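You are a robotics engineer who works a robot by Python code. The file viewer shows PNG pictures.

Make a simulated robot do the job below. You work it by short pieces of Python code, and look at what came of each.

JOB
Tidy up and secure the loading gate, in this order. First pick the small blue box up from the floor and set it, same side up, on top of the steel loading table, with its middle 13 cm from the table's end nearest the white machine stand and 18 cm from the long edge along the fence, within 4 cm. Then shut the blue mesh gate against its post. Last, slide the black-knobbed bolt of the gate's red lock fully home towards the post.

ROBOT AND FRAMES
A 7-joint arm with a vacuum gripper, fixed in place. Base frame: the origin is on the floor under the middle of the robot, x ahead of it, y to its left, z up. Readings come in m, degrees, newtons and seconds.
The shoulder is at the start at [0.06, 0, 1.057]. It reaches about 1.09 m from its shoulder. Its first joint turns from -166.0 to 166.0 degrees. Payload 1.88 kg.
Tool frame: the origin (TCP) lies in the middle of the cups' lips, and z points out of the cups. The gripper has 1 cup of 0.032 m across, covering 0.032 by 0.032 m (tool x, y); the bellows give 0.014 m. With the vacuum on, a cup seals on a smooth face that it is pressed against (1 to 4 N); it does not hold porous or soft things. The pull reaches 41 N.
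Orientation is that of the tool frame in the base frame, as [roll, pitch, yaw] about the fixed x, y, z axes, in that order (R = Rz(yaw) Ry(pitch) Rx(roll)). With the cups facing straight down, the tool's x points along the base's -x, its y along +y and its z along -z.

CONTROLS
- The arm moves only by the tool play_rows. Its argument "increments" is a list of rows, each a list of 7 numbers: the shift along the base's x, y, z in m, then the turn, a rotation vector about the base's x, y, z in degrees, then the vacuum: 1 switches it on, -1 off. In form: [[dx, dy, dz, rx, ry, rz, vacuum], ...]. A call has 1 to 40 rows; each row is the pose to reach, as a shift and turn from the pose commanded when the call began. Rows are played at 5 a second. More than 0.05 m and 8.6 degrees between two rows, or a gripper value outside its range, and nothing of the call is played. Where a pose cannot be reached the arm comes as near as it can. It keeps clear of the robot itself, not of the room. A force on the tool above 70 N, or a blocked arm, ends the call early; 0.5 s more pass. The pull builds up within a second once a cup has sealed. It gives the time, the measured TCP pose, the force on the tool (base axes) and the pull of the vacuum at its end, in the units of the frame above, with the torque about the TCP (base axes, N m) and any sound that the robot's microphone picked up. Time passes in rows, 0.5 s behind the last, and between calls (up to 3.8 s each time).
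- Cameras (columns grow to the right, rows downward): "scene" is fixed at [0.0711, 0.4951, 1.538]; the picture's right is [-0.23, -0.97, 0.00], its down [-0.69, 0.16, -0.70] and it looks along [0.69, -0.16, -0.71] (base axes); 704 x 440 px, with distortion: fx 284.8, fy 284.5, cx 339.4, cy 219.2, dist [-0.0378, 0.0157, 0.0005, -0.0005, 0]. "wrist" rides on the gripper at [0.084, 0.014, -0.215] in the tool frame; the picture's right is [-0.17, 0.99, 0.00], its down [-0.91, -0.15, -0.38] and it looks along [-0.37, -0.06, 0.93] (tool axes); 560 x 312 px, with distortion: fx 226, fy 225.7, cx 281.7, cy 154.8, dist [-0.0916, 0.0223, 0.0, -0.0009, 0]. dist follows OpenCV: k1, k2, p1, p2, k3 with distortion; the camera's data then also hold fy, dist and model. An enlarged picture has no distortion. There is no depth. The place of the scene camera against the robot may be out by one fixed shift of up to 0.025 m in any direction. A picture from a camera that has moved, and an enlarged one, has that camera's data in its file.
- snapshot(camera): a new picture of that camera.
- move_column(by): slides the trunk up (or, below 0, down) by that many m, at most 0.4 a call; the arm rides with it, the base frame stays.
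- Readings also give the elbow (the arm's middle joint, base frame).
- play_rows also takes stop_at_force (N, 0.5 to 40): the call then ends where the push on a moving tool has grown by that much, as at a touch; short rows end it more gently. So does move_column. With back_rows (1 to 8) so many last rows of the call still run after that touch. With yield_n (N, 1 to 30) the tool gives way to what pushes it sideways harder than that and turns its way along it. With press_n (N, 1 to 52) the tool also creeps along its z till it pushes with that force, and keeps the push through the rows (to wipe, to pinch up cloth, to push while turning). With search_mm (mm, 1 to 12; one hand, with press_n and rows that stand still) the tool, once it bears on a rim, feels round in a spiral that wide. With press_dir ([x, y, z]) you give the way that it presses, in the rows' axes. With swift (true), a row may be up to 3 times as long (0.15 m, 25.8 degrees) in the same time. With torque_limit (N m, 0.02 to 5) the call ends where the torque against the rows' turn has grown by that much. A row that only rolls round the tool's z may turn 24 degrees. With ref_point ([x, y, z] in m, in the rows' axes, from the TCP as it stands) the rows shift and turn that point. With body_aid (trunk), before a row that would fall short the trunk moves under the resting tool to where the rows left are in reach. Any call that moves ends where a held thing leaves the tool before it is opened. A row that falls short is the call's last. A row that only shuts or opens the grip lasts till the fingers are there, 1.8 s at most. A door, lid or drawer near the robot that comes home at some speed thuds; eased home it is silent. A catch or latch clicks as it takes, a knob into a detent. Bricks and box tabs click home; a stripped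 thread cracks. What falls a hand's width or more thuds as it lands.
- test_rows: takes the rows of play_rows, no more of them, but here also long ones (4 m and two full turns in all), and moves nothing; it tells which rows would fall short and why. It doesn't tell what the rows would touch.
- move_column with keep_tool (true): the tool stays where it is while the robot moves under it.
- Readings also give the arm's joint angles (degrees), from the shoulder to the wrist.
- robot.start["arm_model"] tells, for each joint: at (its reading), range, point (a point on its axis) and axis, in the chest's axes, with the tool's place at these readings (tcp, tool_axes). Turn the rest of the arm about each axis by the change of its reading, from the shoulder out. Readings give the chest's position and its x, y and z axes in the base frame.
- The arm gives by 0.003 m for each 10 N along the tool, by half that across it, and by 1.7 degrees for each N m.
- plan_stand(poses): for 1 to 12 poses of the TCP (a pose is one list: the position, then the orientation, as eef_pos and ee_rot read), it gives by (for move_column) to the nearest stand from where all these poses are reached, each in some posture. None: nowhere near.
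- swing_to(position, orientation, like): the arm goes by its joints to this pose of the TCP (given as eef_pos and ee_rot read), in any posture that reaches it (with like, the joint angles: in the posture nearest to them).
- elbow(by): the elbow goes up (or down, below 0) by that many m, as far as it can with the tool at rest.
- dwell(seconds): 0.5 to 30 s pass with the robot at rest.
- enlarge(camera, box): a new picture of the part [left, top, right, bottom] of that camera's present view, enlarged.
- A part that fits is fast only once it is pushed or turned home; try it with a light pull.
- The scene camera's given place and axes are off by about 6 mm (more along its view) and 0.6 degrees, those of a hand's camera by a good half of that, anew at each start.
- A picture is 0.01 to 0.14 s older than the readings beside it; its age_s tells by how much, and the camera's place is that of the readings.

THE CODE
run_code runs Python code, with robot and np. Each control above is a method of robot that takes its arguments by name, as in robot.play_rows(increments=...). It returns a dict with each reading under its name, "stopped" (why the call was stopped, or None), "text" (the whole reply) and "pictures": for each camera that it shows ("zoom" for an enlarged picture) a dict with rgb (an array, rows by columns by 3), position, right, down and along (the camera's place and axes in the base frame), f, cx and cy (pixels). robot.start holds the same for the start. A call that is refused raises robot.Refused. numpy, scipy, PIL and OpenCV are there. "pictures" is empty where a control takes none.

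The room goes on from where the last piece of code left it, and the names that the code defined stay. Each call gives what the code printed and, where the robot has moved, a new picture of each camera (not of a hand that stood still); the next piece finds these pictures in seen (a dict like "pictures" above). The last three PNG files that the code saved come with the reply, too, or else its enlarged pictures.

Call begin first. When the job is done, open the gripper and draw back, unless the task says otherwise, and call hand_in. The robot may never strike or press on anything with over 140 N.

Request:
begin()

```text
The code runs in /workdir/runs/start0.
clock: 0.0
eef_pos: [0.3901, 0.0267, 1.3196]
ee_rot: [-180.0, 0.1, 180.0]
contact_force: [0.1, -0.4, -0.2]
moment: [0.01, 0.0, 0.0]
pull: 0.0
joint angles: [-4.2, -4.3, -6.8, 80.8, -55.9, 142.6, -51.7]
elbow: [0.0482, -0.0028, 1.4584]
trunk travel left (down, up): [-0.5, 0.09]
chest position: [0.0002, 0.0007, 1.0561]
chest axes: [[1.0, 0.0002, 0.0], [-0.0002, 1.0, -0.0004], [0.0, 0.0004, 1.0]]
at 0 s; pictures: scene, wrist
```

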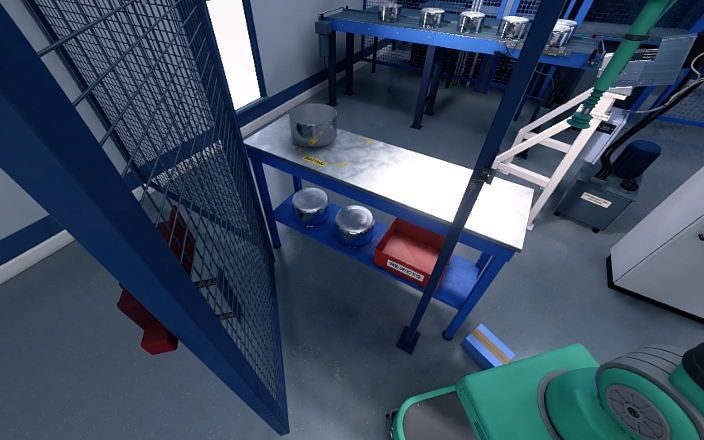

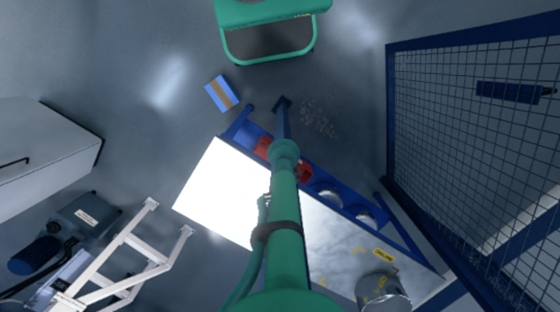

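```python
import json
s=robot.start
for k,v in s.items():
    if k!='pictures': print(k,':',v)
for c,p in s['pictures'].items():
    print(c,{k:(v if k!='rgb' else v.shape) for k,v in p.items()})
from PIL import Image
Image.fromarray(s['pictures']['scene']['rgb']).resize((1408,880),Image.LANCZOS).save('a.png')
Image.fromarray(s['pictures']['wrist']['rgb']).resize((1400,780),Image.LANCZOS).save('b.png')
```

```text
stopped : None
text : clock: 0.0
eef_pos: [0.3901, 0.0267, 1.3196]
ee_rot: [-180.0, 0.1, 180.0]
contact_force: [0.1, -0.4, -0.2]
moment: [0.01, 0.0, 0.0]
pull: 0.0
joint angles: [-4.2, -4.3, -6.8, 80.8, -55.9, 142.6, -51.7]
elbow: [0.0482, -0.0028, 1.4584]
trunk travel left (down, up): [-0.5, 0.09]
chest position: [0.0002, 0.0007, 1.0561]
chest axes: [[1.0, 0.0002, 0.0], [-0.0002, 1.0, -0.0004], [0.0, 0.0004, 1.0]]
clock : 0.0
eef_pos : [0.3901, 0.0267, 1.3196]
ee_rot : [-180.0, 0.1, 180.0]
contact_force : [0.1, -0.4, -0.2]
moment : [0.01, 0.0, 0.0]
pull : 0.0
joint angles : [-4.2, -4.3, -6.8, 80.8, -55.9, 142.6, -51.7]
elbow : [0.0482, -0.0028, 1.4584]
trunk travel left (down, up) : [-0.5, 0.09]
chest position : [0.0002, 0.0007, 1.0561]
chest axes : [[1.0, 0.0002, 0.0], [-0.0002, 1.0, -0.0004], [0.0, 0.0004, 1.0]]
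arm_model : {'at': [-4.15, -4.32, -6.78, 80.82, -55.87, 142.63, -51.71], 'range': [[-164.0, 164.0], [-84.0, 118.0], [-26.0, 95.0], [2.0, 147.0], [-164.0, 164.0], [-164.0, 164.0], [-172.0, 172.0]], 'point': [[0.06, -0.0003, -0.1724], [0.06, -0.0004, 0.0006], [0.0451, -0.0016, 0.1983], [0.0457, -0.0016, 0.4005], [0.1466, 0.0057, 0.4799], [0.3899, 0.0233, 0.5701], [0.39, 0.0234, 0.5001]], 'axis': [[0.0, 0.0004, -1.0], [-0.0724, 0.9974, 0.0004], [-0.0724, 0.9974, 0.0004], [-0.0724, 0.9974, 0.0004], [0.9356, 0.0678, 0.3466], [0.6805, 0.5368, -0.4988], [0.0009, 0.0016, -1.0]], 'slides': [False, False, False, False, False, False, False], 'tcp': [0.3902, 0.0238, 0.2641], 'tool_axes': [[-1.0, 0.0007, -0.0009], [0.0007, 1.0, 0.0015], [0.0009, 0.0016, -1.0]]}
scene {'position': array([0.0711, 0.4951, 1.538 ]), 'right': array([-0.2254, -0.9743,  0.    ]), 'down': array([-0.692 ,  0.1601, -0.704 ]), 'along': array([ 0.6859, -0.1586, -0.7102]), 'f': 284.8, 'cx': 339.4, 'cy': 219.2, 'fy': 284.5, 'dist': array([-0.0378,  0.0157,  0.0005, -0.0005,  0.    ]), 'model': 'radial', 'age_s': 0.07, 'rgb': (440, 704, 3)}
wrist {'position': array([0.3048, 0.0396, 1.5341]), 'right': array([0.1653, 0.9863, 0.0014]), 'down': array([ 0.9136, -0.1537,  0.3765]), 'along': array([ 0.3715, -0.061 , -0.9264]), 'f': 226.0, 'cx': 281.7, 'cy': 154.8, 'fy': 225.7, 'dist': array([-0.0916,  0.0223,  0.    , -0.0009,  0.    ]), 'model': 'radial', 'age_s': 0.037, 'rgb': (312, 560, 3)}
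at 0 s; pictures: a.png, b.png
```

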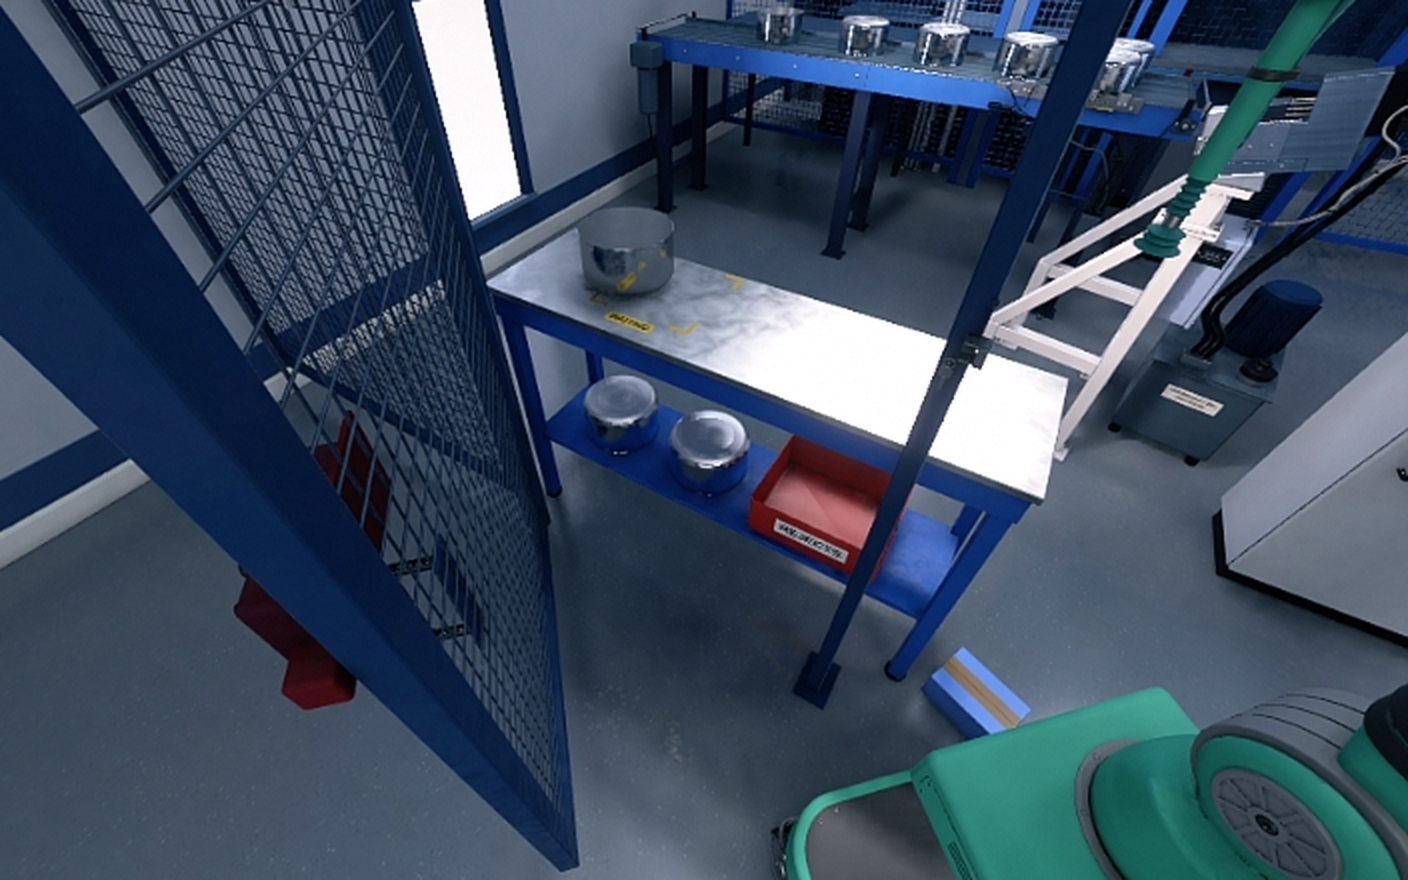

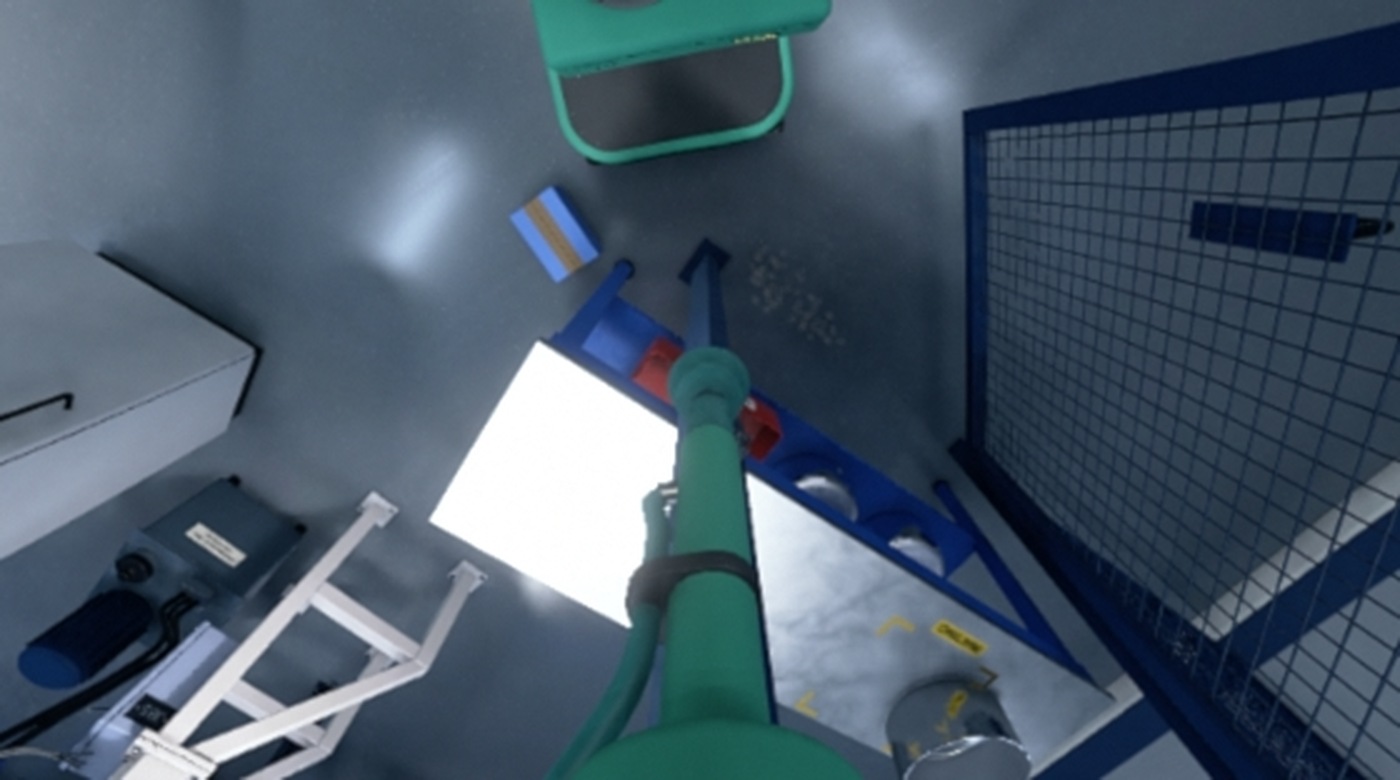

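```python
import cv2
from scipy.spatial.transform import Rotation as Rot
np.set_printoptions(precision=4,suppress=True,linewidth=160)
def KD(p):
    K=np.array([[p['f'],0,p['cx']],[0,p.get('fy',p['f']),p['cy']],[0,0,1.]])
    D=np.array(p['dist'],float) if p.get('dist') is not None else np.zeros(5)
    return K,D
def Rc(p): return np.array([p['right'],p['down'],p['along']]).T
def ray(p,u,v):
    K,D=KD(p)
    x=cv2.undistortPointsIter(np.array([[[u,v]]],float),K,D,None,None,(3,100,1e-9))[0,0]
    d=Rc(p)@np.array([x[0],x[1],1]); return np.array(p['position'],float),d/np.linalg.norm(d)
def onz(p,u,v,z):
    o,d=ray(p,u,v); return o+d*(z-o[2])/d[2]
def onplane(p,u,v,p0,n):
    o,d=ray(p,u,v); return o+d*np.dot(np.array(p0)-o,n)/np.dot(d,n)
def tri(*obs):
    A=np.zeros((3,3));b=np.zeros(3);rs=[ray(*o) for o in obs]
    for o,d in rs:
        M=np.eye(3)-np.outer(d,d);A+=M;b+=M@o
    X=np.linalg.solve(A,b)
    return X,[round(float(np.linalg.norm(np.cross(X-o,d))),4) for o,d in rs]
def proj(p,X):
    K,D=KD(p); X=np.atleast_2d(np.array(X,float)); Y=(X-p['position'])@Rc(p)
    return cv2.projectPoints(Y,np.zeros(3),np.zeros(3),K,D)[0][:,0]
S0=s['pictures']['scene'];W0=s['pictures']['wrist']
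def s2(u,v): return (S0,(u+.5)/2-.5,(v+.5)/2-.5)
def w2(u,v): return (W0,(u+.5)/2.5-.5,(v+.5)/2.5-.5)
print('table near right',tri(s2(1044,498),w2(539,341)))
print('table far right',tri(s2(1067,378),w2(430,519)))
print('table near left',tri(s2(487,284),w2(1114,699)))
print('post foot',onz(*s2(817,680),0),onz(*w2(705,265),0))
print('gate bottom free',tri(s2(578,868),w2(964,111)))
print('gate hinge bottom',onz(*s2(550,525),0),onz(*w2(950,450),0))
print('box top',tri(s2(962,648),w2(558,282)),tri(s2(1030,710),w2(511,217)))
print('table foot',onz(*s2(895,675),0),onz(*w2(625,268),0))
for b in [(0,120,290,400),(400,120,560,260),(400,280,560,400)]:
    robot.enlarge(camera='scene',box=list(b))
```

```text
table near right (array([ 0.4906, -0.2097,  0.8264]), [0.0044, 0.0044])
table far right (array([ 0.7359, -0.4509,  0.8342]), [0.0075, 0.0075])
table near left (array([1.3697, 0.669 , 0.8244]), [0.0074, 0.0074])
post foot [ 0.5815 -0.0036  0.    ] [ 0.5662 -0.002   0.    ]
gate bottom free (array([0.2872, 0.6498, 0.1433]), [0.0032, 0.0032])
gate hinge bottom [ 1.2614  0.6595 -0.    ] [1.2552 0.661  0.    ]
box top (array([ 0.531 , -0.374 ,  0.1072]), [0.0046, 0.0046]) (array([ 0.3522, -0.4485,  0.1076]), [0.004, 0.004])
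table foot [ 0.5446 -0.2156  0.    ] [ 0.5379 -0.2172  0.    ]
at 0 s; pictures: 002_zoom.png, 003_zoom.png, 004_zoom.png
```

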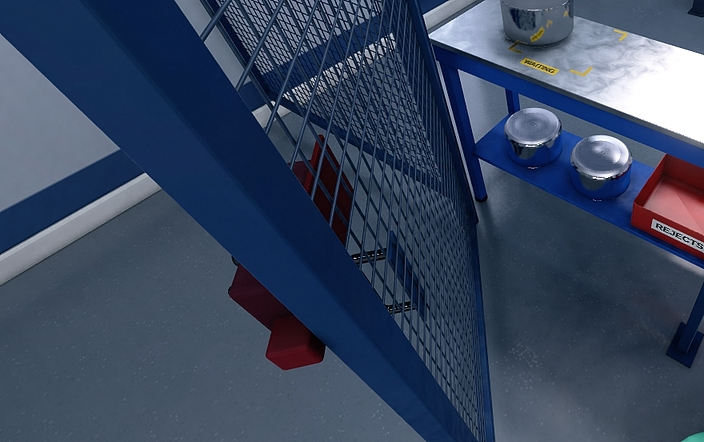

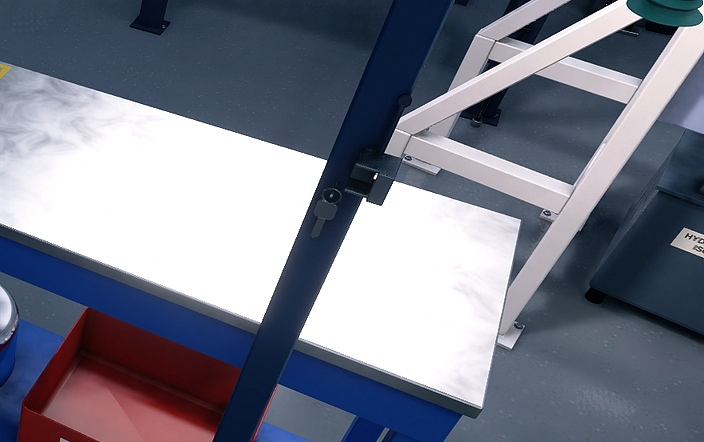

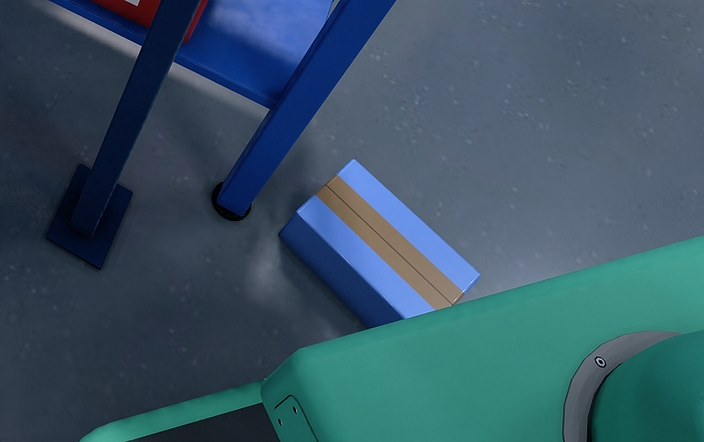

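```python
AM=s['arm_model']
state={'r':s}
def Rm(rpy): return Rot.from_euler('xyz',rpy,degrees=True).as_matrix()
def rpy(R): return Rot.from_matrix(R).as_euler('xyz',degrees=True)
def fk(q,chest=None):
    chest=np.array(state['r']['chest position'] if chest is None else chest)
    R=np.eye(3);t=np.zeros(3);pts=[]
    for i in range(7):
        a=np.array(AM['axis'][i]);a=a/np.linalg.norm(a);p=np.array(AM['point'][i])
        pts.append(R@p+t+chest)
        Ri=Rot.from_rotvec(a*np.radians(q[i]-AM['at'][i])).as_matrix()
        t=R@(p-Ri@p)+t;R=R@Ri
    tcp=R@np.array(AM['tcp'])+t+chest
    return tcp,R@np.array(AM['tool_axes']).T,np.array(pts)
def cur():
    r=state['r'];return np.array(r['eef_pos']),Rm(r['ee_rot'])
def mkrows(P,R=None,vac=-1,step=0.04,ang=7,hold=0):
    p0,R0=cur(); R=R0 if R is None else R
    d=np.array(P,float)-p0; rv=Rot.from_matrix(R@R0.T).as_rotvec(degrees=True)
    n=int(max(1,np.ceil(np.linalg.norm(d)/step),np.ceil(np.linalg.norm(rv)/ang)))
    rows=[list(map(float,d*k/n))+list(map(float,rv*k/n))+[vac] for k in range(1,n+1)]
    return rows+[rows[-1]]*hold
def show(r):
    print({k:r.get(k) for k in ['stopped','clock','eef_pos','ee_rot','contact_force','moment','pull','joint angles','elbow','trunk travel left (down, up)']})
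    extra=[l for l in r['text'].split('\n') if l.split(':')[0] not in ['clock','eef_pos','ee_rot','contact_force','moment','pull','joint angles','elbow','trunk travel left (down, up)','chest position','chest axes']]
    if extra: print(extra)
def upd(r,q=False):
    state['r']=r
    if not q: show(r)
    return r
def go(P,R=None,vac=-1,step=0.04,ang=7,hold=0,q=False,**kw):
    return upd(robot.play_rows(increments=mkrows(P,R,vac,step,ang,hold),**kw),q)
def test(P,R=None,**kw):
    print(robot.test_rows(increments=mkrows(P,R,**kw))['text'])
def Rdown(yaw): return Rot.from_euler('z',yaw,degrees=True).as_matrix()@np.diag([-1.,1,-1])
print(fk(s['joint angles']))
for uv in [(511,217),(555,186),(598,243),(558,282)]: print(onz(*w2(*uv),0.105))
test([0.33,-0.30,1.25],Rdown(-45))
print(robot.plan_stand(poses=[[0.42,-0.37,0.10]+list(rpy(Rdown(-45))),[0.42,-0.37,0.5]+list(rpy(Rdown(-45)))])['text'])
print(robot.plan_stand(poses=[[0.71,-0.245,0.93]+list(rpy(Rdown(-45))),[0.42,-0.37,1.05]+list(rpy(Rdown(-45)))])['text'])
```

```text
(array([0.3906, 0.0245, 1.3203]), array([[-1.    , -0.0001,  0.0016],
       [-0.0001,  1.    ,  0.0008],
       [-0.0016,  0.0007, -1.    ]]), array([[ 0.0602,  0.0004,  0.8837],
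       [ 0.0602,  0.0003,  1.0567],
       [ 0.0454, -0.0009,  1.2544],
       [ 0.046 , -0.0009,  1.4566],
       [ 0.1468,  0.0065,  1.536 ],
       [ 0.3901,  0.0243,  1.6263],
       [ 0.3902,  0.0243,  1.5563]]))
[ 0.3488 -0.4515  0.105 ]
[ 0.2973 -0.325   0.105 ]
[ 0.4492 -0.2529  0.105 ]
[ 0.5273 -0.3768  0.105 ]
every row is in reach
by: -0.3
by: 0.0
at 0 s; pictures: scene, wrist
```

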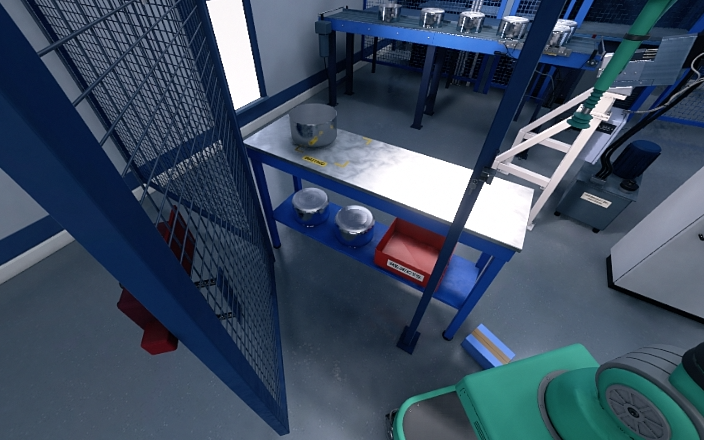

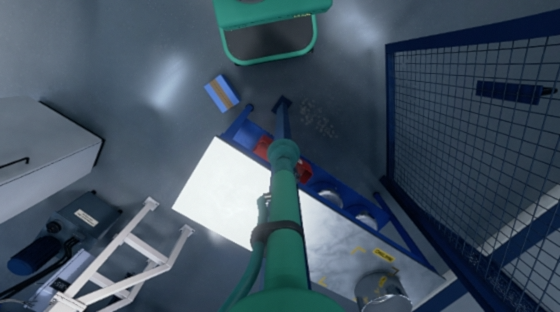

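```python
r=go([0.33,-0.30,1.25],Rdown(-45),hold=2)
W1=r['pictures']['wrist']
def big(p,name,k=2.5):
    im=Image.fromarray(p['rgb']);im.resize((int(im.width*k),int(im.height*k)),Image.LANCZOS).save(name)
big(W1,'b.png')
```

```text
{'stopped': None, 'clock': 2.4, 'eef_pos': [0.3301, -0.3043, 1.2498], 'ee_rot': [179.7, 0.0, 135.1], 'contact_force': [-0.2, -0.6, 0.4], 'moment': [0.01, -0.01, -0.02], 'pull': 0.1, 'joint angles': [48.6, -0.2, -1.0, 81.6, -42.7, 123.7, -46.7], 'elbow': [0.0841, -0.0259, 1.4542], 'trunk travel left (down, up)': [-0.5, 0.09]}
['mean force: [-0.03, -0.48, 0.14]', "joints allow a turn about the tool's z of: [220.0, -120.0]"]
Traceback (most recent call last):
  File "code4", line 3, in <module>
    W1=r['pictures']['wrist']
       ~~~~~~~~~~~~~^^^^^^^^^
KeyError: 'wrist'
at 2 s; pictures: scene, wrist
```

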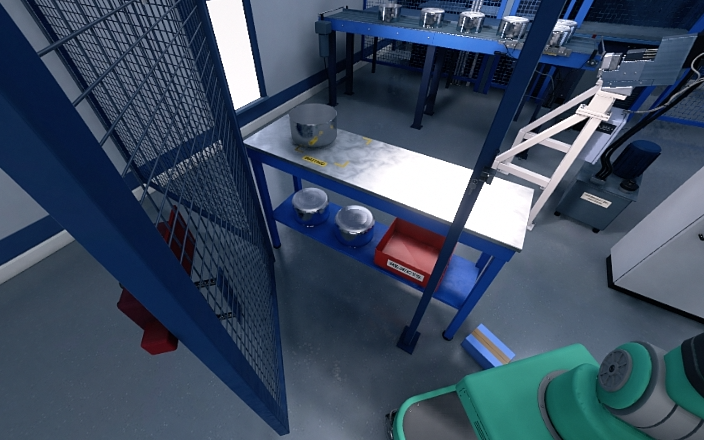

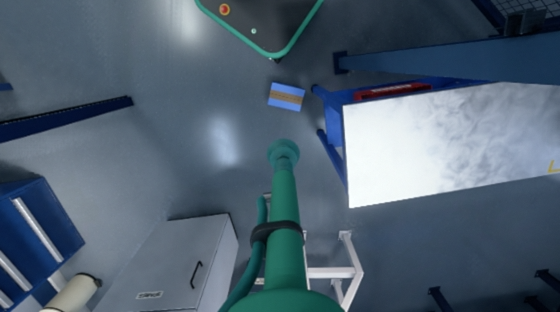

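```python
def big(p,name,k=2.5):
    im=Image.fromarray(p['rgb']);im.resize((int(im.width*k),int(im.height*k)),Image.LANCZOS).save(name)
def snap(c='wrist'): return robot.snapshot(camera=c)['pictures'][c]
def zoom(c,box): return robot.enlarge(camera=c,box=list(map(int,box)))['pictures']['zoom']
W1=seen['wrist']
big(W1,'b.png')
Z1=zoom('wrist',[240,60,420,220]);Image.fromarray(Z1['rgb']).save('c.png')
print({k:(v if k!='rgb' else v.shape) for k,v in Z1.items()})
```

```text
{'position': array([ 0.2776, -0.2338,  1.465 ]), 'right': array([0.8127, 0.5828, 0.005 ]), 'down': array([ 0.5387, -0.7544,  0.3752]), 'along': array([ 0.2224, -0.3022, -0.9269]), 'f': 419.9, 'cx': 184.1, 'cy': 185.2, 'age_s': 0.031, 'rgb': (312, 560, 3)}
at 2 s; pictures: b.png, c.png
```

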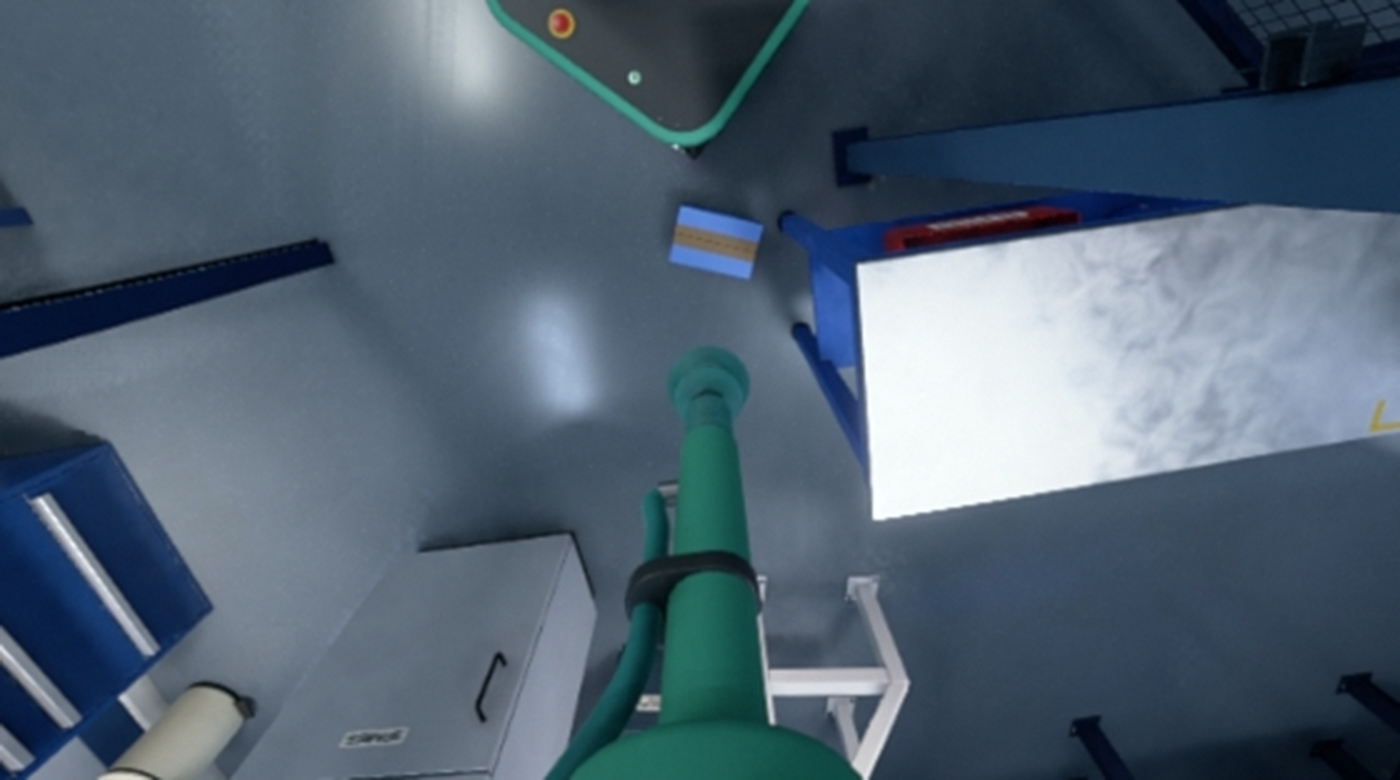

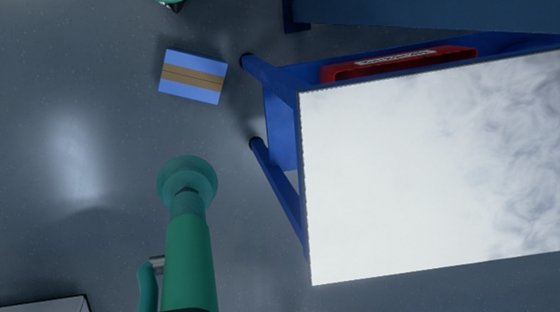

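```python
def b1(p,u,v,k=2.5): return (p,(u+.5)/k-.5,(v+.5)/k-.5)
print('near',tri(b1(W1,857,263),w2(539,341)),tri(b1(W1,857,263),w2(539,341),s2(1044,498)))
print('far',tri(b1(W1,873,520),w2(430,519)),tri(b1(W1,873,520),w2(430,519),s2(1067,378)))
for a,b in [((668,262),(511,217)),((680,206),(555,186)),((763,225),(598,243)),((750,279),(558,282))]:
    print('box',tri(b1(W1,*a),w2(*b)), onz(*b1(W1,*a),0.105))
print('other fence post',onz(*b1(W1,328,252),0))
print('cabinet',onz(*b1(W1,572,533),0),onz(*b1(W1,420,550),0))
print('post',onz(*b1(W1,852,157),0))
print('base corner',onz(*b1(W1,690,145),0.25))
print('edge',onz(*b1(W1,1240,207),0.828),onz(*b1(W1,1399,433),0.828))
```

```text
near (array([ 0.4896, -0.2176,  0.8082]), [0.0017, 0.0017]) (array([ 0.4907, -0.2152,  0.8184]), [0.0062, 0.002, 0.0079])
far (array([ 0.7477, -0.4752,  0.8038]), [0.0006, 0.0006]) (array([ 0.746 , -0.4686,  0.8163]), [0.0062, 0.0057, 0.0113])
box (array([ 0.3488, -0.4781,  0.0265]), [0.0025, 0.0025]) [ 0.3426 -0.4646  0.105 ]
box (array([ 0.2948, -0.3488,  0.0108]), [0.002, 0.002]) [ 0.2918 -0.3412  0.105 ]
box (array([ 0.4642, -0.2604,  0.0851]), [0.0133, 0.0133]) [ 0.4744 -0.2631  0.105 ]
box (array([ 0.5328, -0.3866,  0.0716]), [0.0003, 0.0003]) [ 0.5269 -0.3829  0.105 ]
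other fence post [-0.4068 -0.975   0.    ]
cabinet [ 0.5762 -1.3576  0.    ] [ 0.206  -1.7162  0.    ]
post [ 0.5666 -0.0061  0.    ]
base corner [ 0.2385 -0.2202  0.25  ]
edge [0.8052 0.1052 0.828 ] [1.2656 0.0704 0.828 ]
at 2 s; pictures: none, as the robot has not moved
```

```python
r=go([0.38,-0.39,0.95],Rdown(-45),hold=2)
W2=snap();big(W2,'b.png')
```

```text
{'stopped': None, 'clock': 5.1, 'eef_pos': [0.3799, -0.3885, 0.9494], 'ee_rot': [-179.8, -0.4, 134.8], 'contact_force': [0.5, -0.5, 0.1], 'moment': [0.0, -0.04, 0.0], 'pull': 0.1, 'joint angles': [50.4, 8.0, 18.9, 92.8, -19.9, 71.2, -24.7], 'elbow': [0.1532, -0.1203, 1.4129], 'trunk travel left (down, up)': [-0.5, 0.09]}
['mean force: [0.36, 0.1, -0.32]', "joints allow a turn about the tool's z of: [190.0, -140.0]"]
at 5 s; pictures: scene, wrist, b.png
```

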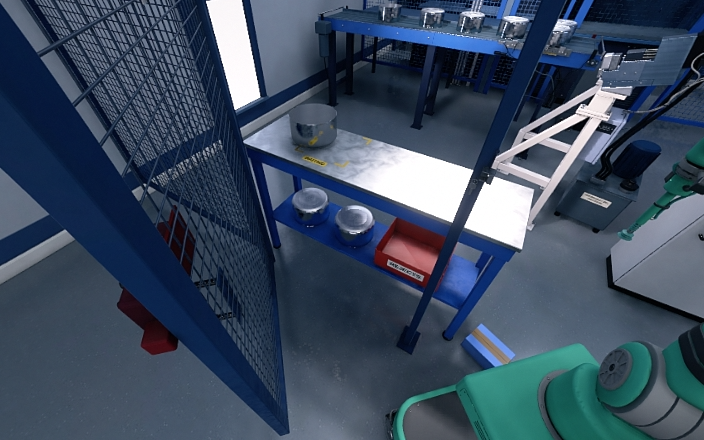

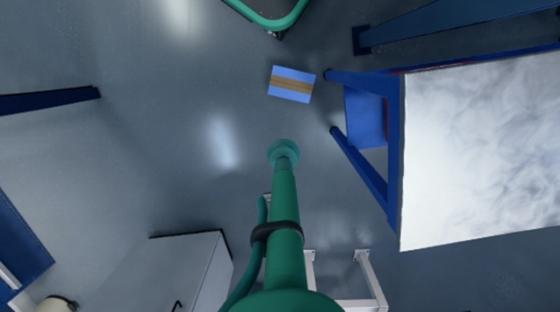

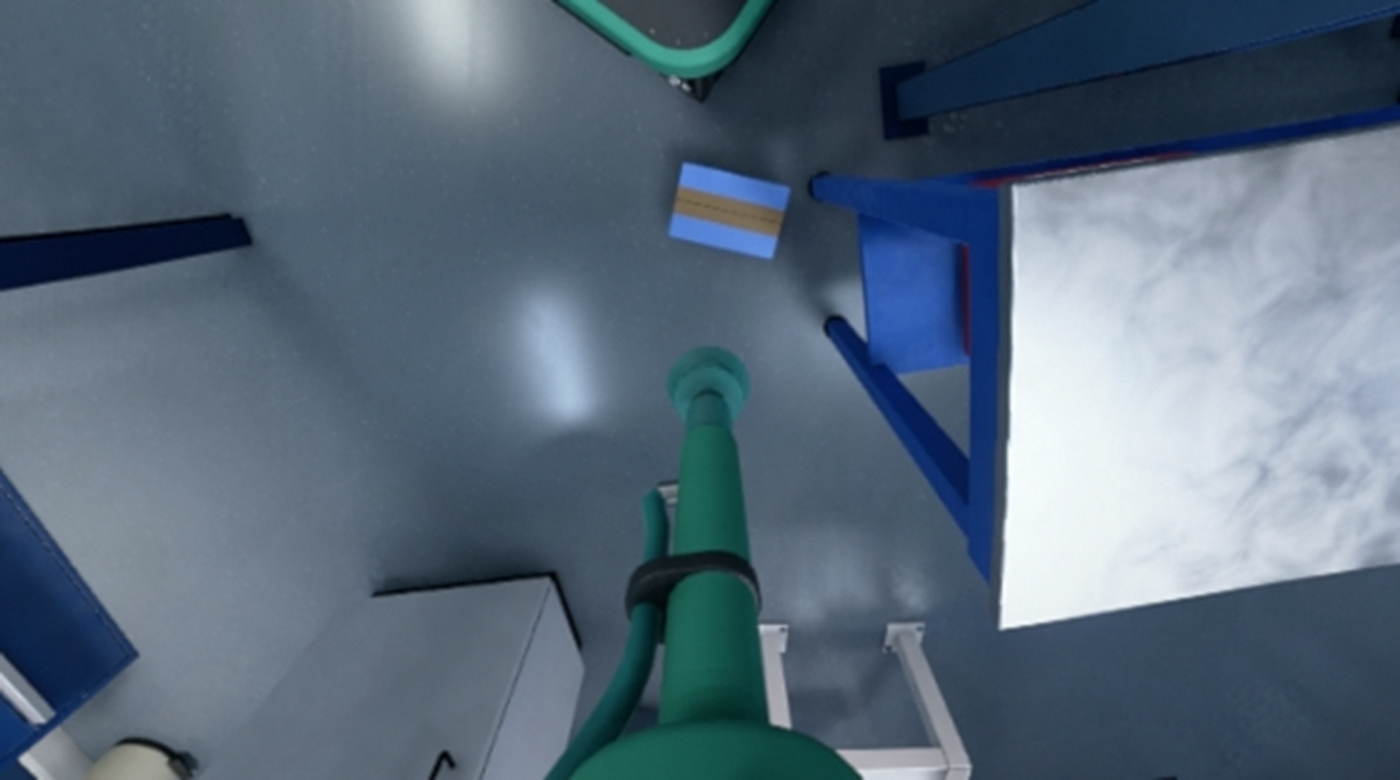

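```python
print('near',tri(b1(W1,859,264),b1(W2,1012,185)),tri(b1(W1,859,264),w2(539,341),b1(W2,1012,185)))
print('far',tri(b1(W1,873,520),b1(W2,1001,630)),tri(b1(W1,873,520),w2(430,519),b1(W2,1001,630)))
for a,b,c in [((668,262),(511,217),(668,235)),((680,206),(555,186),(683,162)),((763,225),(598,243),(791,187)),((750,279),(558,282),(772,259))]:
    print('box',tri(b1(W1,*a),w2(*b),b1(W2,*c)), onz(*b1(W2,*c),0.09))
print('edge',onz(*b1(W2,1399,124),0.81),onz(*b1(W2,1399,563),0.81))
r=upd(robot.move_column(by=-0.35))
```

```text
near (array([ 0.4913, -0.2166,  0.8043]), [0.0005, 0.0005]) (array([ 0.4903, -0.2174,  0.8083]), [0.0005, 0.0011, 0.0012])
far (array([ 0.7353, -0.468 ,  0.8222]), [0.0008, 0.0008]) (array([ 0.7418, -0.47  ,  0.8143]), [0.0018, 0.0021, 0.0017])
box (array([ 0.3462, -0.471 ,  0.0503]), [0.003, 0.0043, 0.0039]) [ 0.3426 -0.4635  0.09  ]
box (array([ 0.2933, -0.3438,  0.0354]), [0.0029, 0.0038, 0.0035]) [ 0.2923 -0.3409  0.09  ]
box (array([ 0.469 , -0.2613,  0.0818]), [0.009, 0.0177, 0.0087]) [ 0.4765 -0.2628  0.09  ]
box (array([ 0.5332, -0.3879,  0.0663]), [0.0011, 0.0002, 0.0012]) [ 0.5278 -0.3869  0.09  ]
edge [ 0.6611 -0.044   0.81  ] [ 0.996  -0.2224  0.81  ]
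{'stopped': None, 'clock': 11.0, 'eef_pos': [0.3799, -0.388, 0.6015], 'ee_rot': [-179.8, -0.3, 134.8], 'contact_force': [0.1, 0.1, -0.6], 'moment': [0.0, -0.05, 0.02], 'pull': 0.1, 'joint angles': [50.3, 7.4, 19.7, 92.6, -19.9, 71.0, -24.6], 'elbow': [0.1552, -0.1169, 1.0671], 'trunk travel left (down, up)': [-0.15, 0.44]}
at 11 s; pictures: scene, wrist
```

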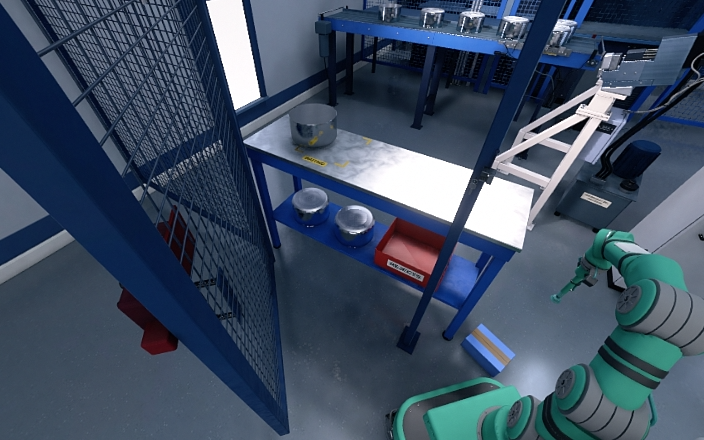

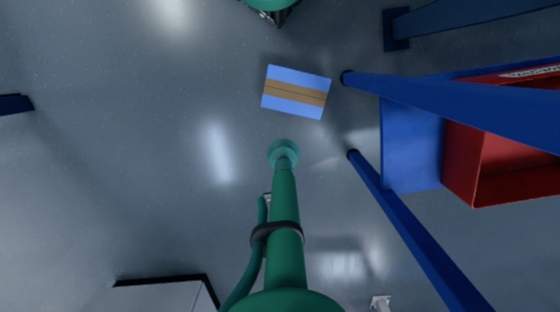

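```python
W3=seen['wrist'];S3=seen['scene']
r=upd(robot.move_column(by=-0.1))
r=go([0.40,-0.385,0.32],Rdown(-45),hold=2)
W4=snap();big(W4,'b.png');big(W3,'a.png')
Z=zoom('scene',[440,300,540,400]);Image.fromarray(Z['rgb']).save('c.png')
```

```text
{'stopped': None, 'clock': 13.0, 'eef_pos': [0.3795, -0.3873, 0.5028], 'ee_rot': [-179.8, -0.3, 134.8], 'contact_force': [1.1, 1.2, 0.6], 'moment': [-0.04, 0.02, 0.02], 'pull': 0.1, 'joint angles': [50.4, 7.4, 19.9, 92.3, -19.9, 71.2, -24.8], 'elbow': [0.1548, -0.1157, 0.9631], 'trunk travel left (down, up)': [-0.05, 0.54]}
{'stopped': None, 'clock': 14.6, 'eef_pos': [0.4002, -0.385, 0.3173], 'ee_rot': [-179.9, 0.3, 134.8], 'contact_force': [-0.7, -0.1, -0.4], 'moment': [0.01, -0.01, -0.02], 'pull': 0.1, 'joint angles': [48.5, 18.3, 31.2, 91.2, -11.9, 45.3, -15.0], 'elbow': [0.2152, -0.1793, 0.8982], 'trunk travel left (down, up)': [-0.05, 0.54]}
['mean force: [-0.02, -0.09, -0.42]', "joints allow a turn about the tool's z of: [190.0, -150.0]"]
at 15 s; pictures: scene, wrist, b.png, a.png, c.png
```

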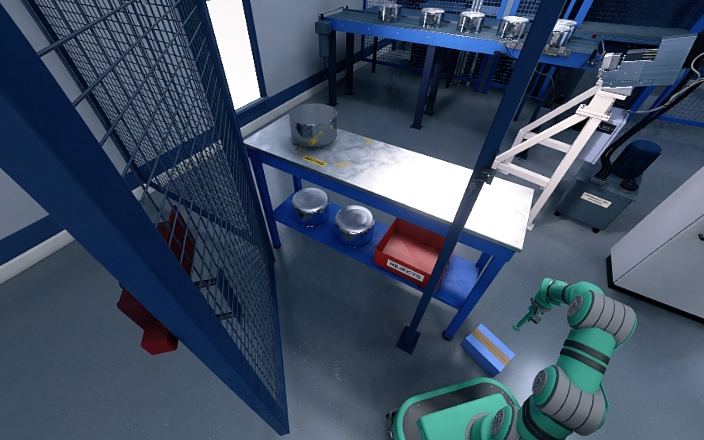

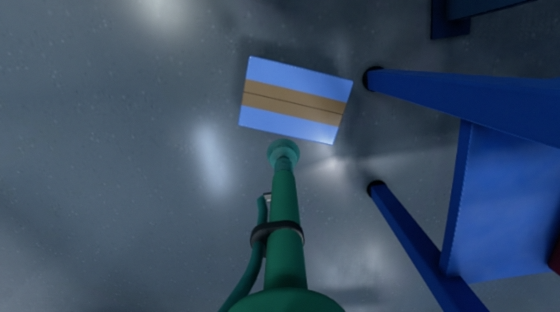

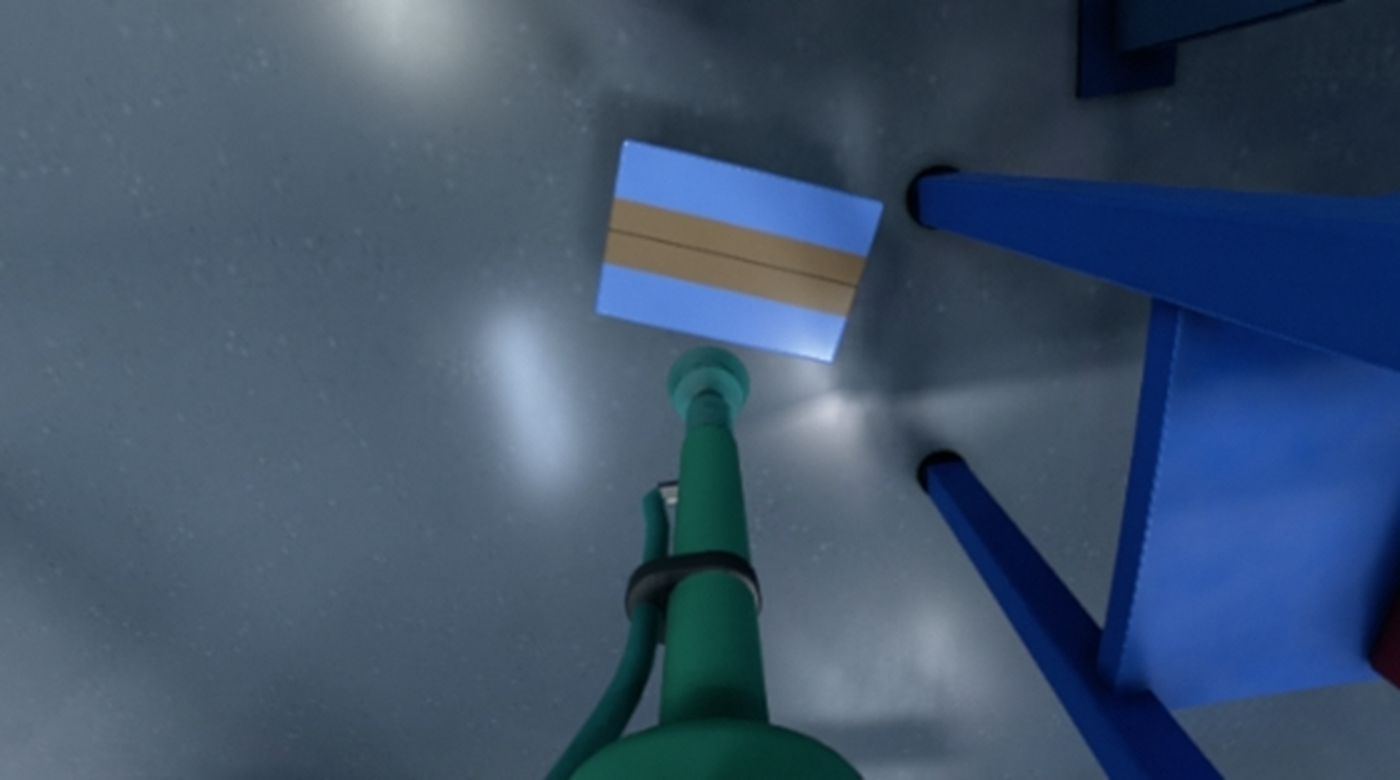

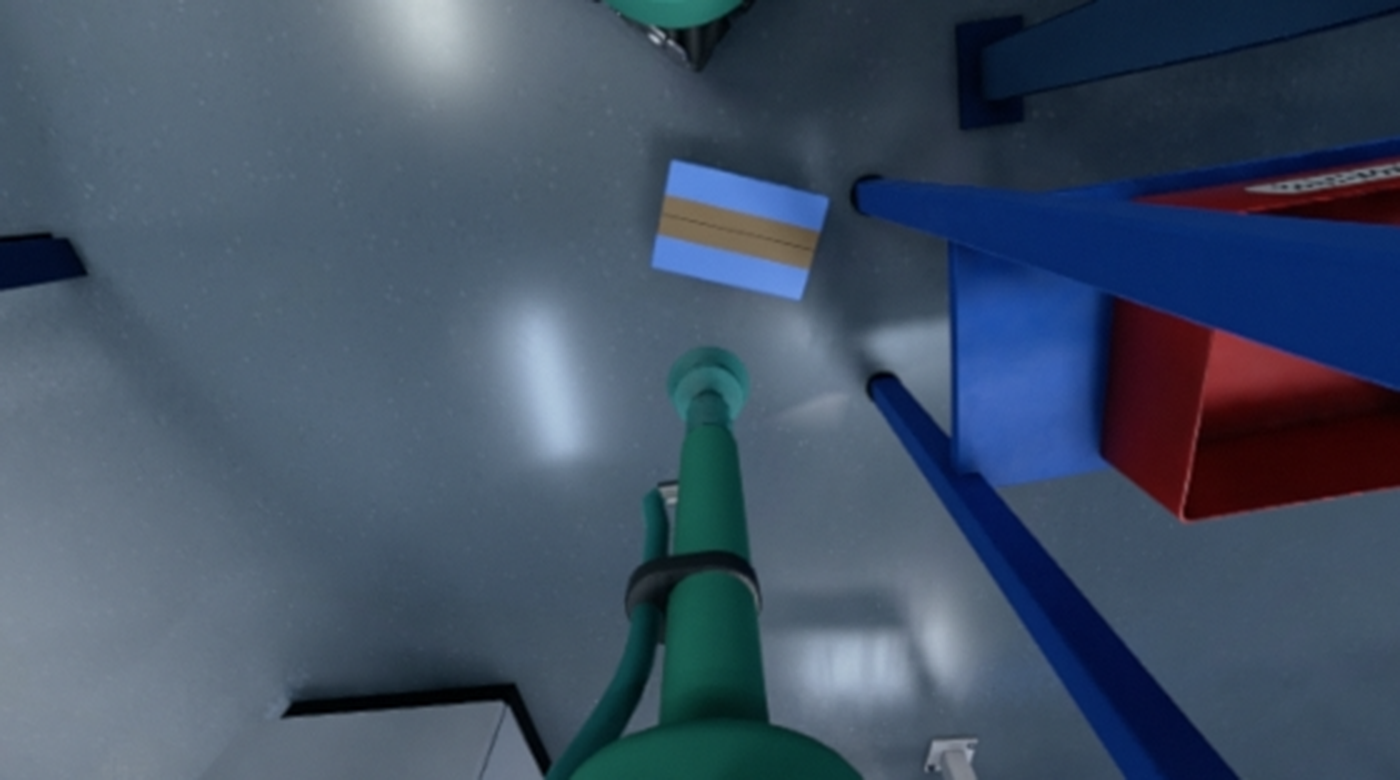

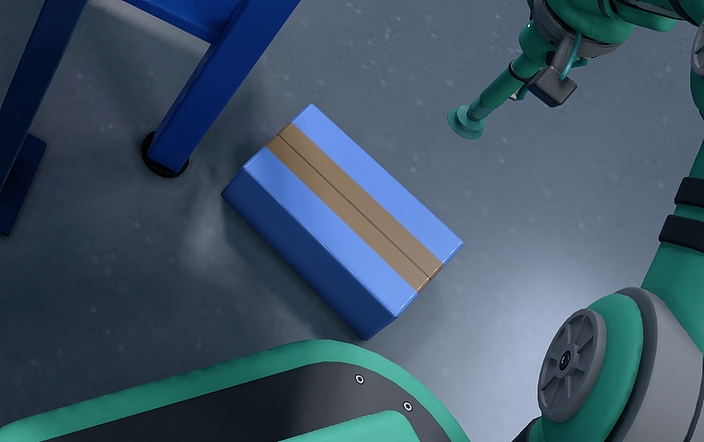

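```python
C=[]
for a,b,c in [((652,266),(597,313),(463,242)),((672,159),(625,139),(397,316)),((829,197),(883,203),(243,166)),((801,300),(832,362),(312,103))]:
    t=tri(b1(W3,*a),b1(W4,*b));t2=tri(b1(W3,*a),b1(W4,*b),(Z,*c))
    print(t,t2);C.append(onz(*b1(W4,*b),0.09))
C=np.array(C);print(C,C.mean(0),np.linalg.norm(C-np.roll(C,1,0),axis=1))
print(proj(Z,cur()[0]))
```

```text
(array([ 0.345 , -0.4622,  0.0781]), [0.0003, 0.0003]) (array([ 0.3483, -0.4536,  0.1058]), [0.0052, 0.0028, 0.0074])
(array([ 0.2913, -0.3371,  0.0707]), [0.001, 0.001]) (array([ 0.298 , -0.3343,  0.1069]), [0.0053, 0.0023, 0.0074])
(array([ 0.4715, -0.2627,  0.1082]), [0.0006, 0.0006]) (array([ 0.4798, -0.2609,  0.0949]), [0.0054, 0.0046, 0.0099])
(array([ 0.533 , -0.3848,  0.0732]), [0.001, 0.001]) (array([ 0.5312, -0.3829,  0.093 ]), [0.004, 0.0055, 0.0091])
[[ 0.3454 -0.4584  0.09  ]
 [ 0.2935 -0.3352  0.09  ]
 [ 0.4765 -0.26    0.09  ]
 [ 0.5267 -0.3813  0.09  ]] [ 0.4105 -0.3587  0.09  ] [0.197  0.1337 0.1978 0.1313]
[[470.4697 136.6583]]
at 15 s; pictures: none, as the robot has not moved
```

```python
test([0.411,-0.358,0.07],Rdown(-45))
r=go([0.411,-0.358,0.14],Rdown(-45),hold=2)
W5=snap();big(W5,'b.png')
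```

```text
every row is in reach
{'stopped': None, 'clock': 16.1, 'eef_pos': [0.4103, -0.3583, 0.1405], 'ee_rot': [179.9, -0.2, 135.3], 'contact_force': [0.8, 0.2, 0.1], 'moment': [-0.03, 0.01, -0.03], 'pull': 0.0, 'joint angles': [45.7, 36.5, 38.7, 82.5, -6.4, 26.0, -7.8], 'elbow': [0.2855, -0.2306, 0.7875], 'trunk travel left (down, up)': [-0.05, 0.54]}
['mean force: [0.35, -0.26, -0.78]', "joints allow a turn about the tool's z of: [180.0, -160.0]"]
at 16 s; pictures: scene, wrist, b.png
```

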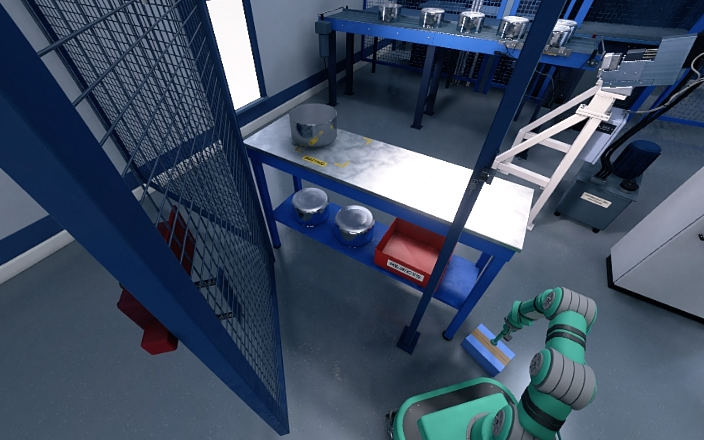

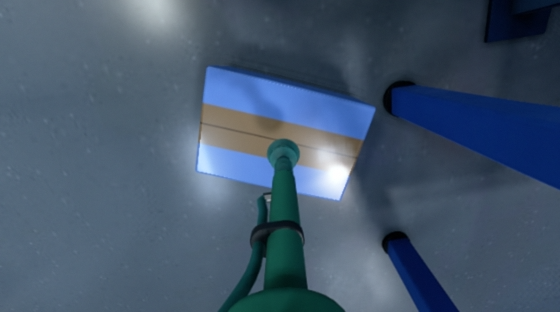

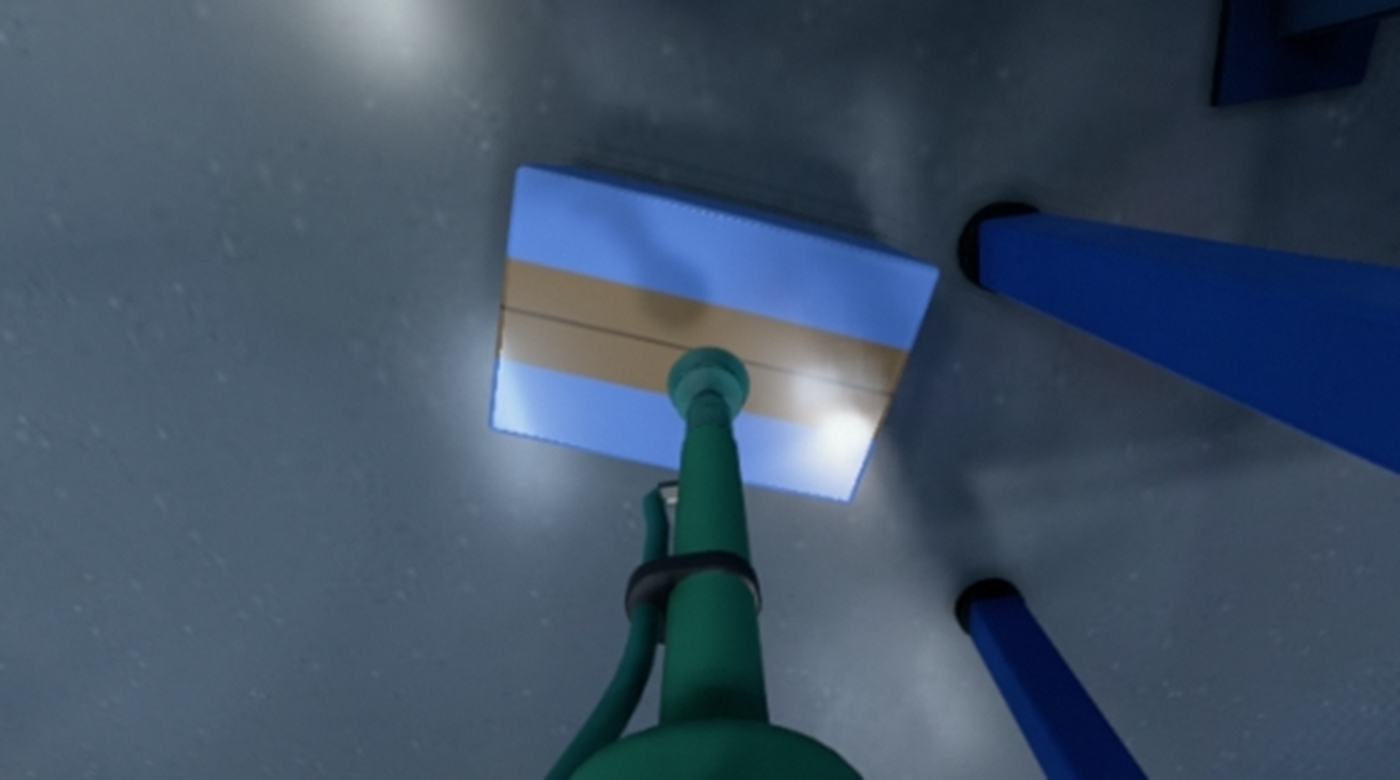

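```python
for a,b in [((597,313),(490,429)),((625,139),(517,165)),((883,203),(939,268)),((832,362),(850,502))]:
    print(tri(b1(W4,*a),b1(W5,*b)),onz(*b1(W5,*b),0.09))
r=go([0.411,-0.358,0.065],None,vac=1,step=0.004,stop_at_force=5)
r=upd(robot.dwell(seconds=1.0))
```

```text
(array([ 0.3444, -0.4567,  0.0947]), [0.001, 0.001]) [ 0.3432 -0.4595  0.09  ]
(array([ 0.295 , -0.3342,  0.1044]), [0.0004, 0.0004]) [ 0.291  -0.3365  0.09  ]
(array([ 0.4784, -0.259 ,  0.0833]), [0.0002, 0.0002]) [ 0.4755 -0.2596  0.09  ]
(array([ 0.5252, -0.3812,  0.0929]), [0.0005, 0.0005]) [ 0.5267 -0.3826  0.09  ]
{'stopped': "stopped in row 13: the force on the tool changed by as much as was asked; the commanded pose now lies on the row's line, as far along as the tool got", 'clock': 19.2, 'eef_pos': [0.4109, -0.3573, 0.0932], 'ee_rot': [179.9, -0.2, 135.3], 'contact_force': [0.3, 0.3, -1.2], 'moment': [0.06, 0.0, 0.02], 'pull': 40.8, 'joint angles': [45.6, 43.0, 39.6, 77.8, -5.4, 23.0, -7.1], 'elbow': [0.2966, -0.2396, 0.7465], 'trunk travel left (down, up)': [-0.058, 0.532]}
["joints allow a turn about the tool's z of: [180.0, -160.0]", "stopped in row 13: the force on the tool changed by as much as was asked; the commanded pose now lies on the row's line, as far along as the tool got"]
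{'stopped': None, 'clock': 20.2, 'eef_pos': [0.4112, -0.3576, 0.0935], 'ee_rot': [179.9, -0.2, 135.3], 'contact_force': [-0.1, 0.0, -1.4], 'moment': [0.01, 0.01, 0.0], 'pull': 40.9, 'joint angles': [45.6, 43.0, 39.5, 77.8, -5.4, 23.0, -7.1], 'elbow': [0.2966, -0.2396, 0.7465], 'trunk travel left (down, up)': [-0.058, 0.532]}
['mean force: [0.07, -0.24, -0.66]']
at 20 s; pictures: scene, wrist
```

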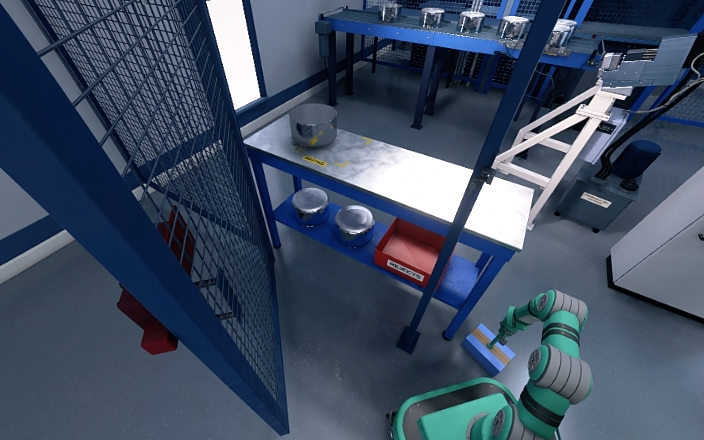

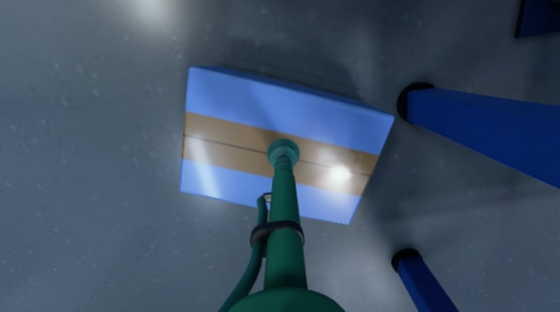

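```python
r=go([0.411,-0.358,0.125],None,vac=1,step=0.005,hold=4)
if r['pull']>30:
    r=go([0.385,-0.395,0.25],None,vac=1,step=0.012,hold=4)
```

```text
{'stopped': None, 'clock': 22.5, 'eef_pos': [0.413, -0.358, 0.1279], 'ee_rot': [179.9, -0.2, 135.3], 'contact_force': [-1.1, -0.2, -6.3], 'moment': [0.01, -0.03, 0.03], 'pull': 40.4, 'joint angles': [45.7, 38.6, 39.0, 80.8, -6.0, 25.3, -7.7], 'elbow': [0.2891, -0.2336, 0.7746], 'trunk travel left (down, up)': [-0.058, 0.532]}
['mean force: [-0.13, 0.23, -6.58]', "joints allow a turn about the tool's z of: [180.0, -160.0]"]
{'stopped': None, 'clock': 26.0, 'eef_pos': [0.3828, -0.3971, 0.248], 'ee_rot': [179.9, -0.2, 135.3], 'contact_force': [-0.2, 0.1, -7.1], 'moment': [0.03, 0.02, -0.02], 'pull': 40.5, 'joint angles': [50.9, 25.6, 34.3, 88.3, -9.3, 37.2, -15.9], 'elbow': [0.2333, -0.2144, 0.8603], 'trunk travel left (down, up)': [-0.058, 0.532]}
['mean force: [0.02, 0.19, -6.54]', "joints allow a turn about the tool's z of: [190.0, -150.0]"]
at 26 s; pictures: scene, wrist
```

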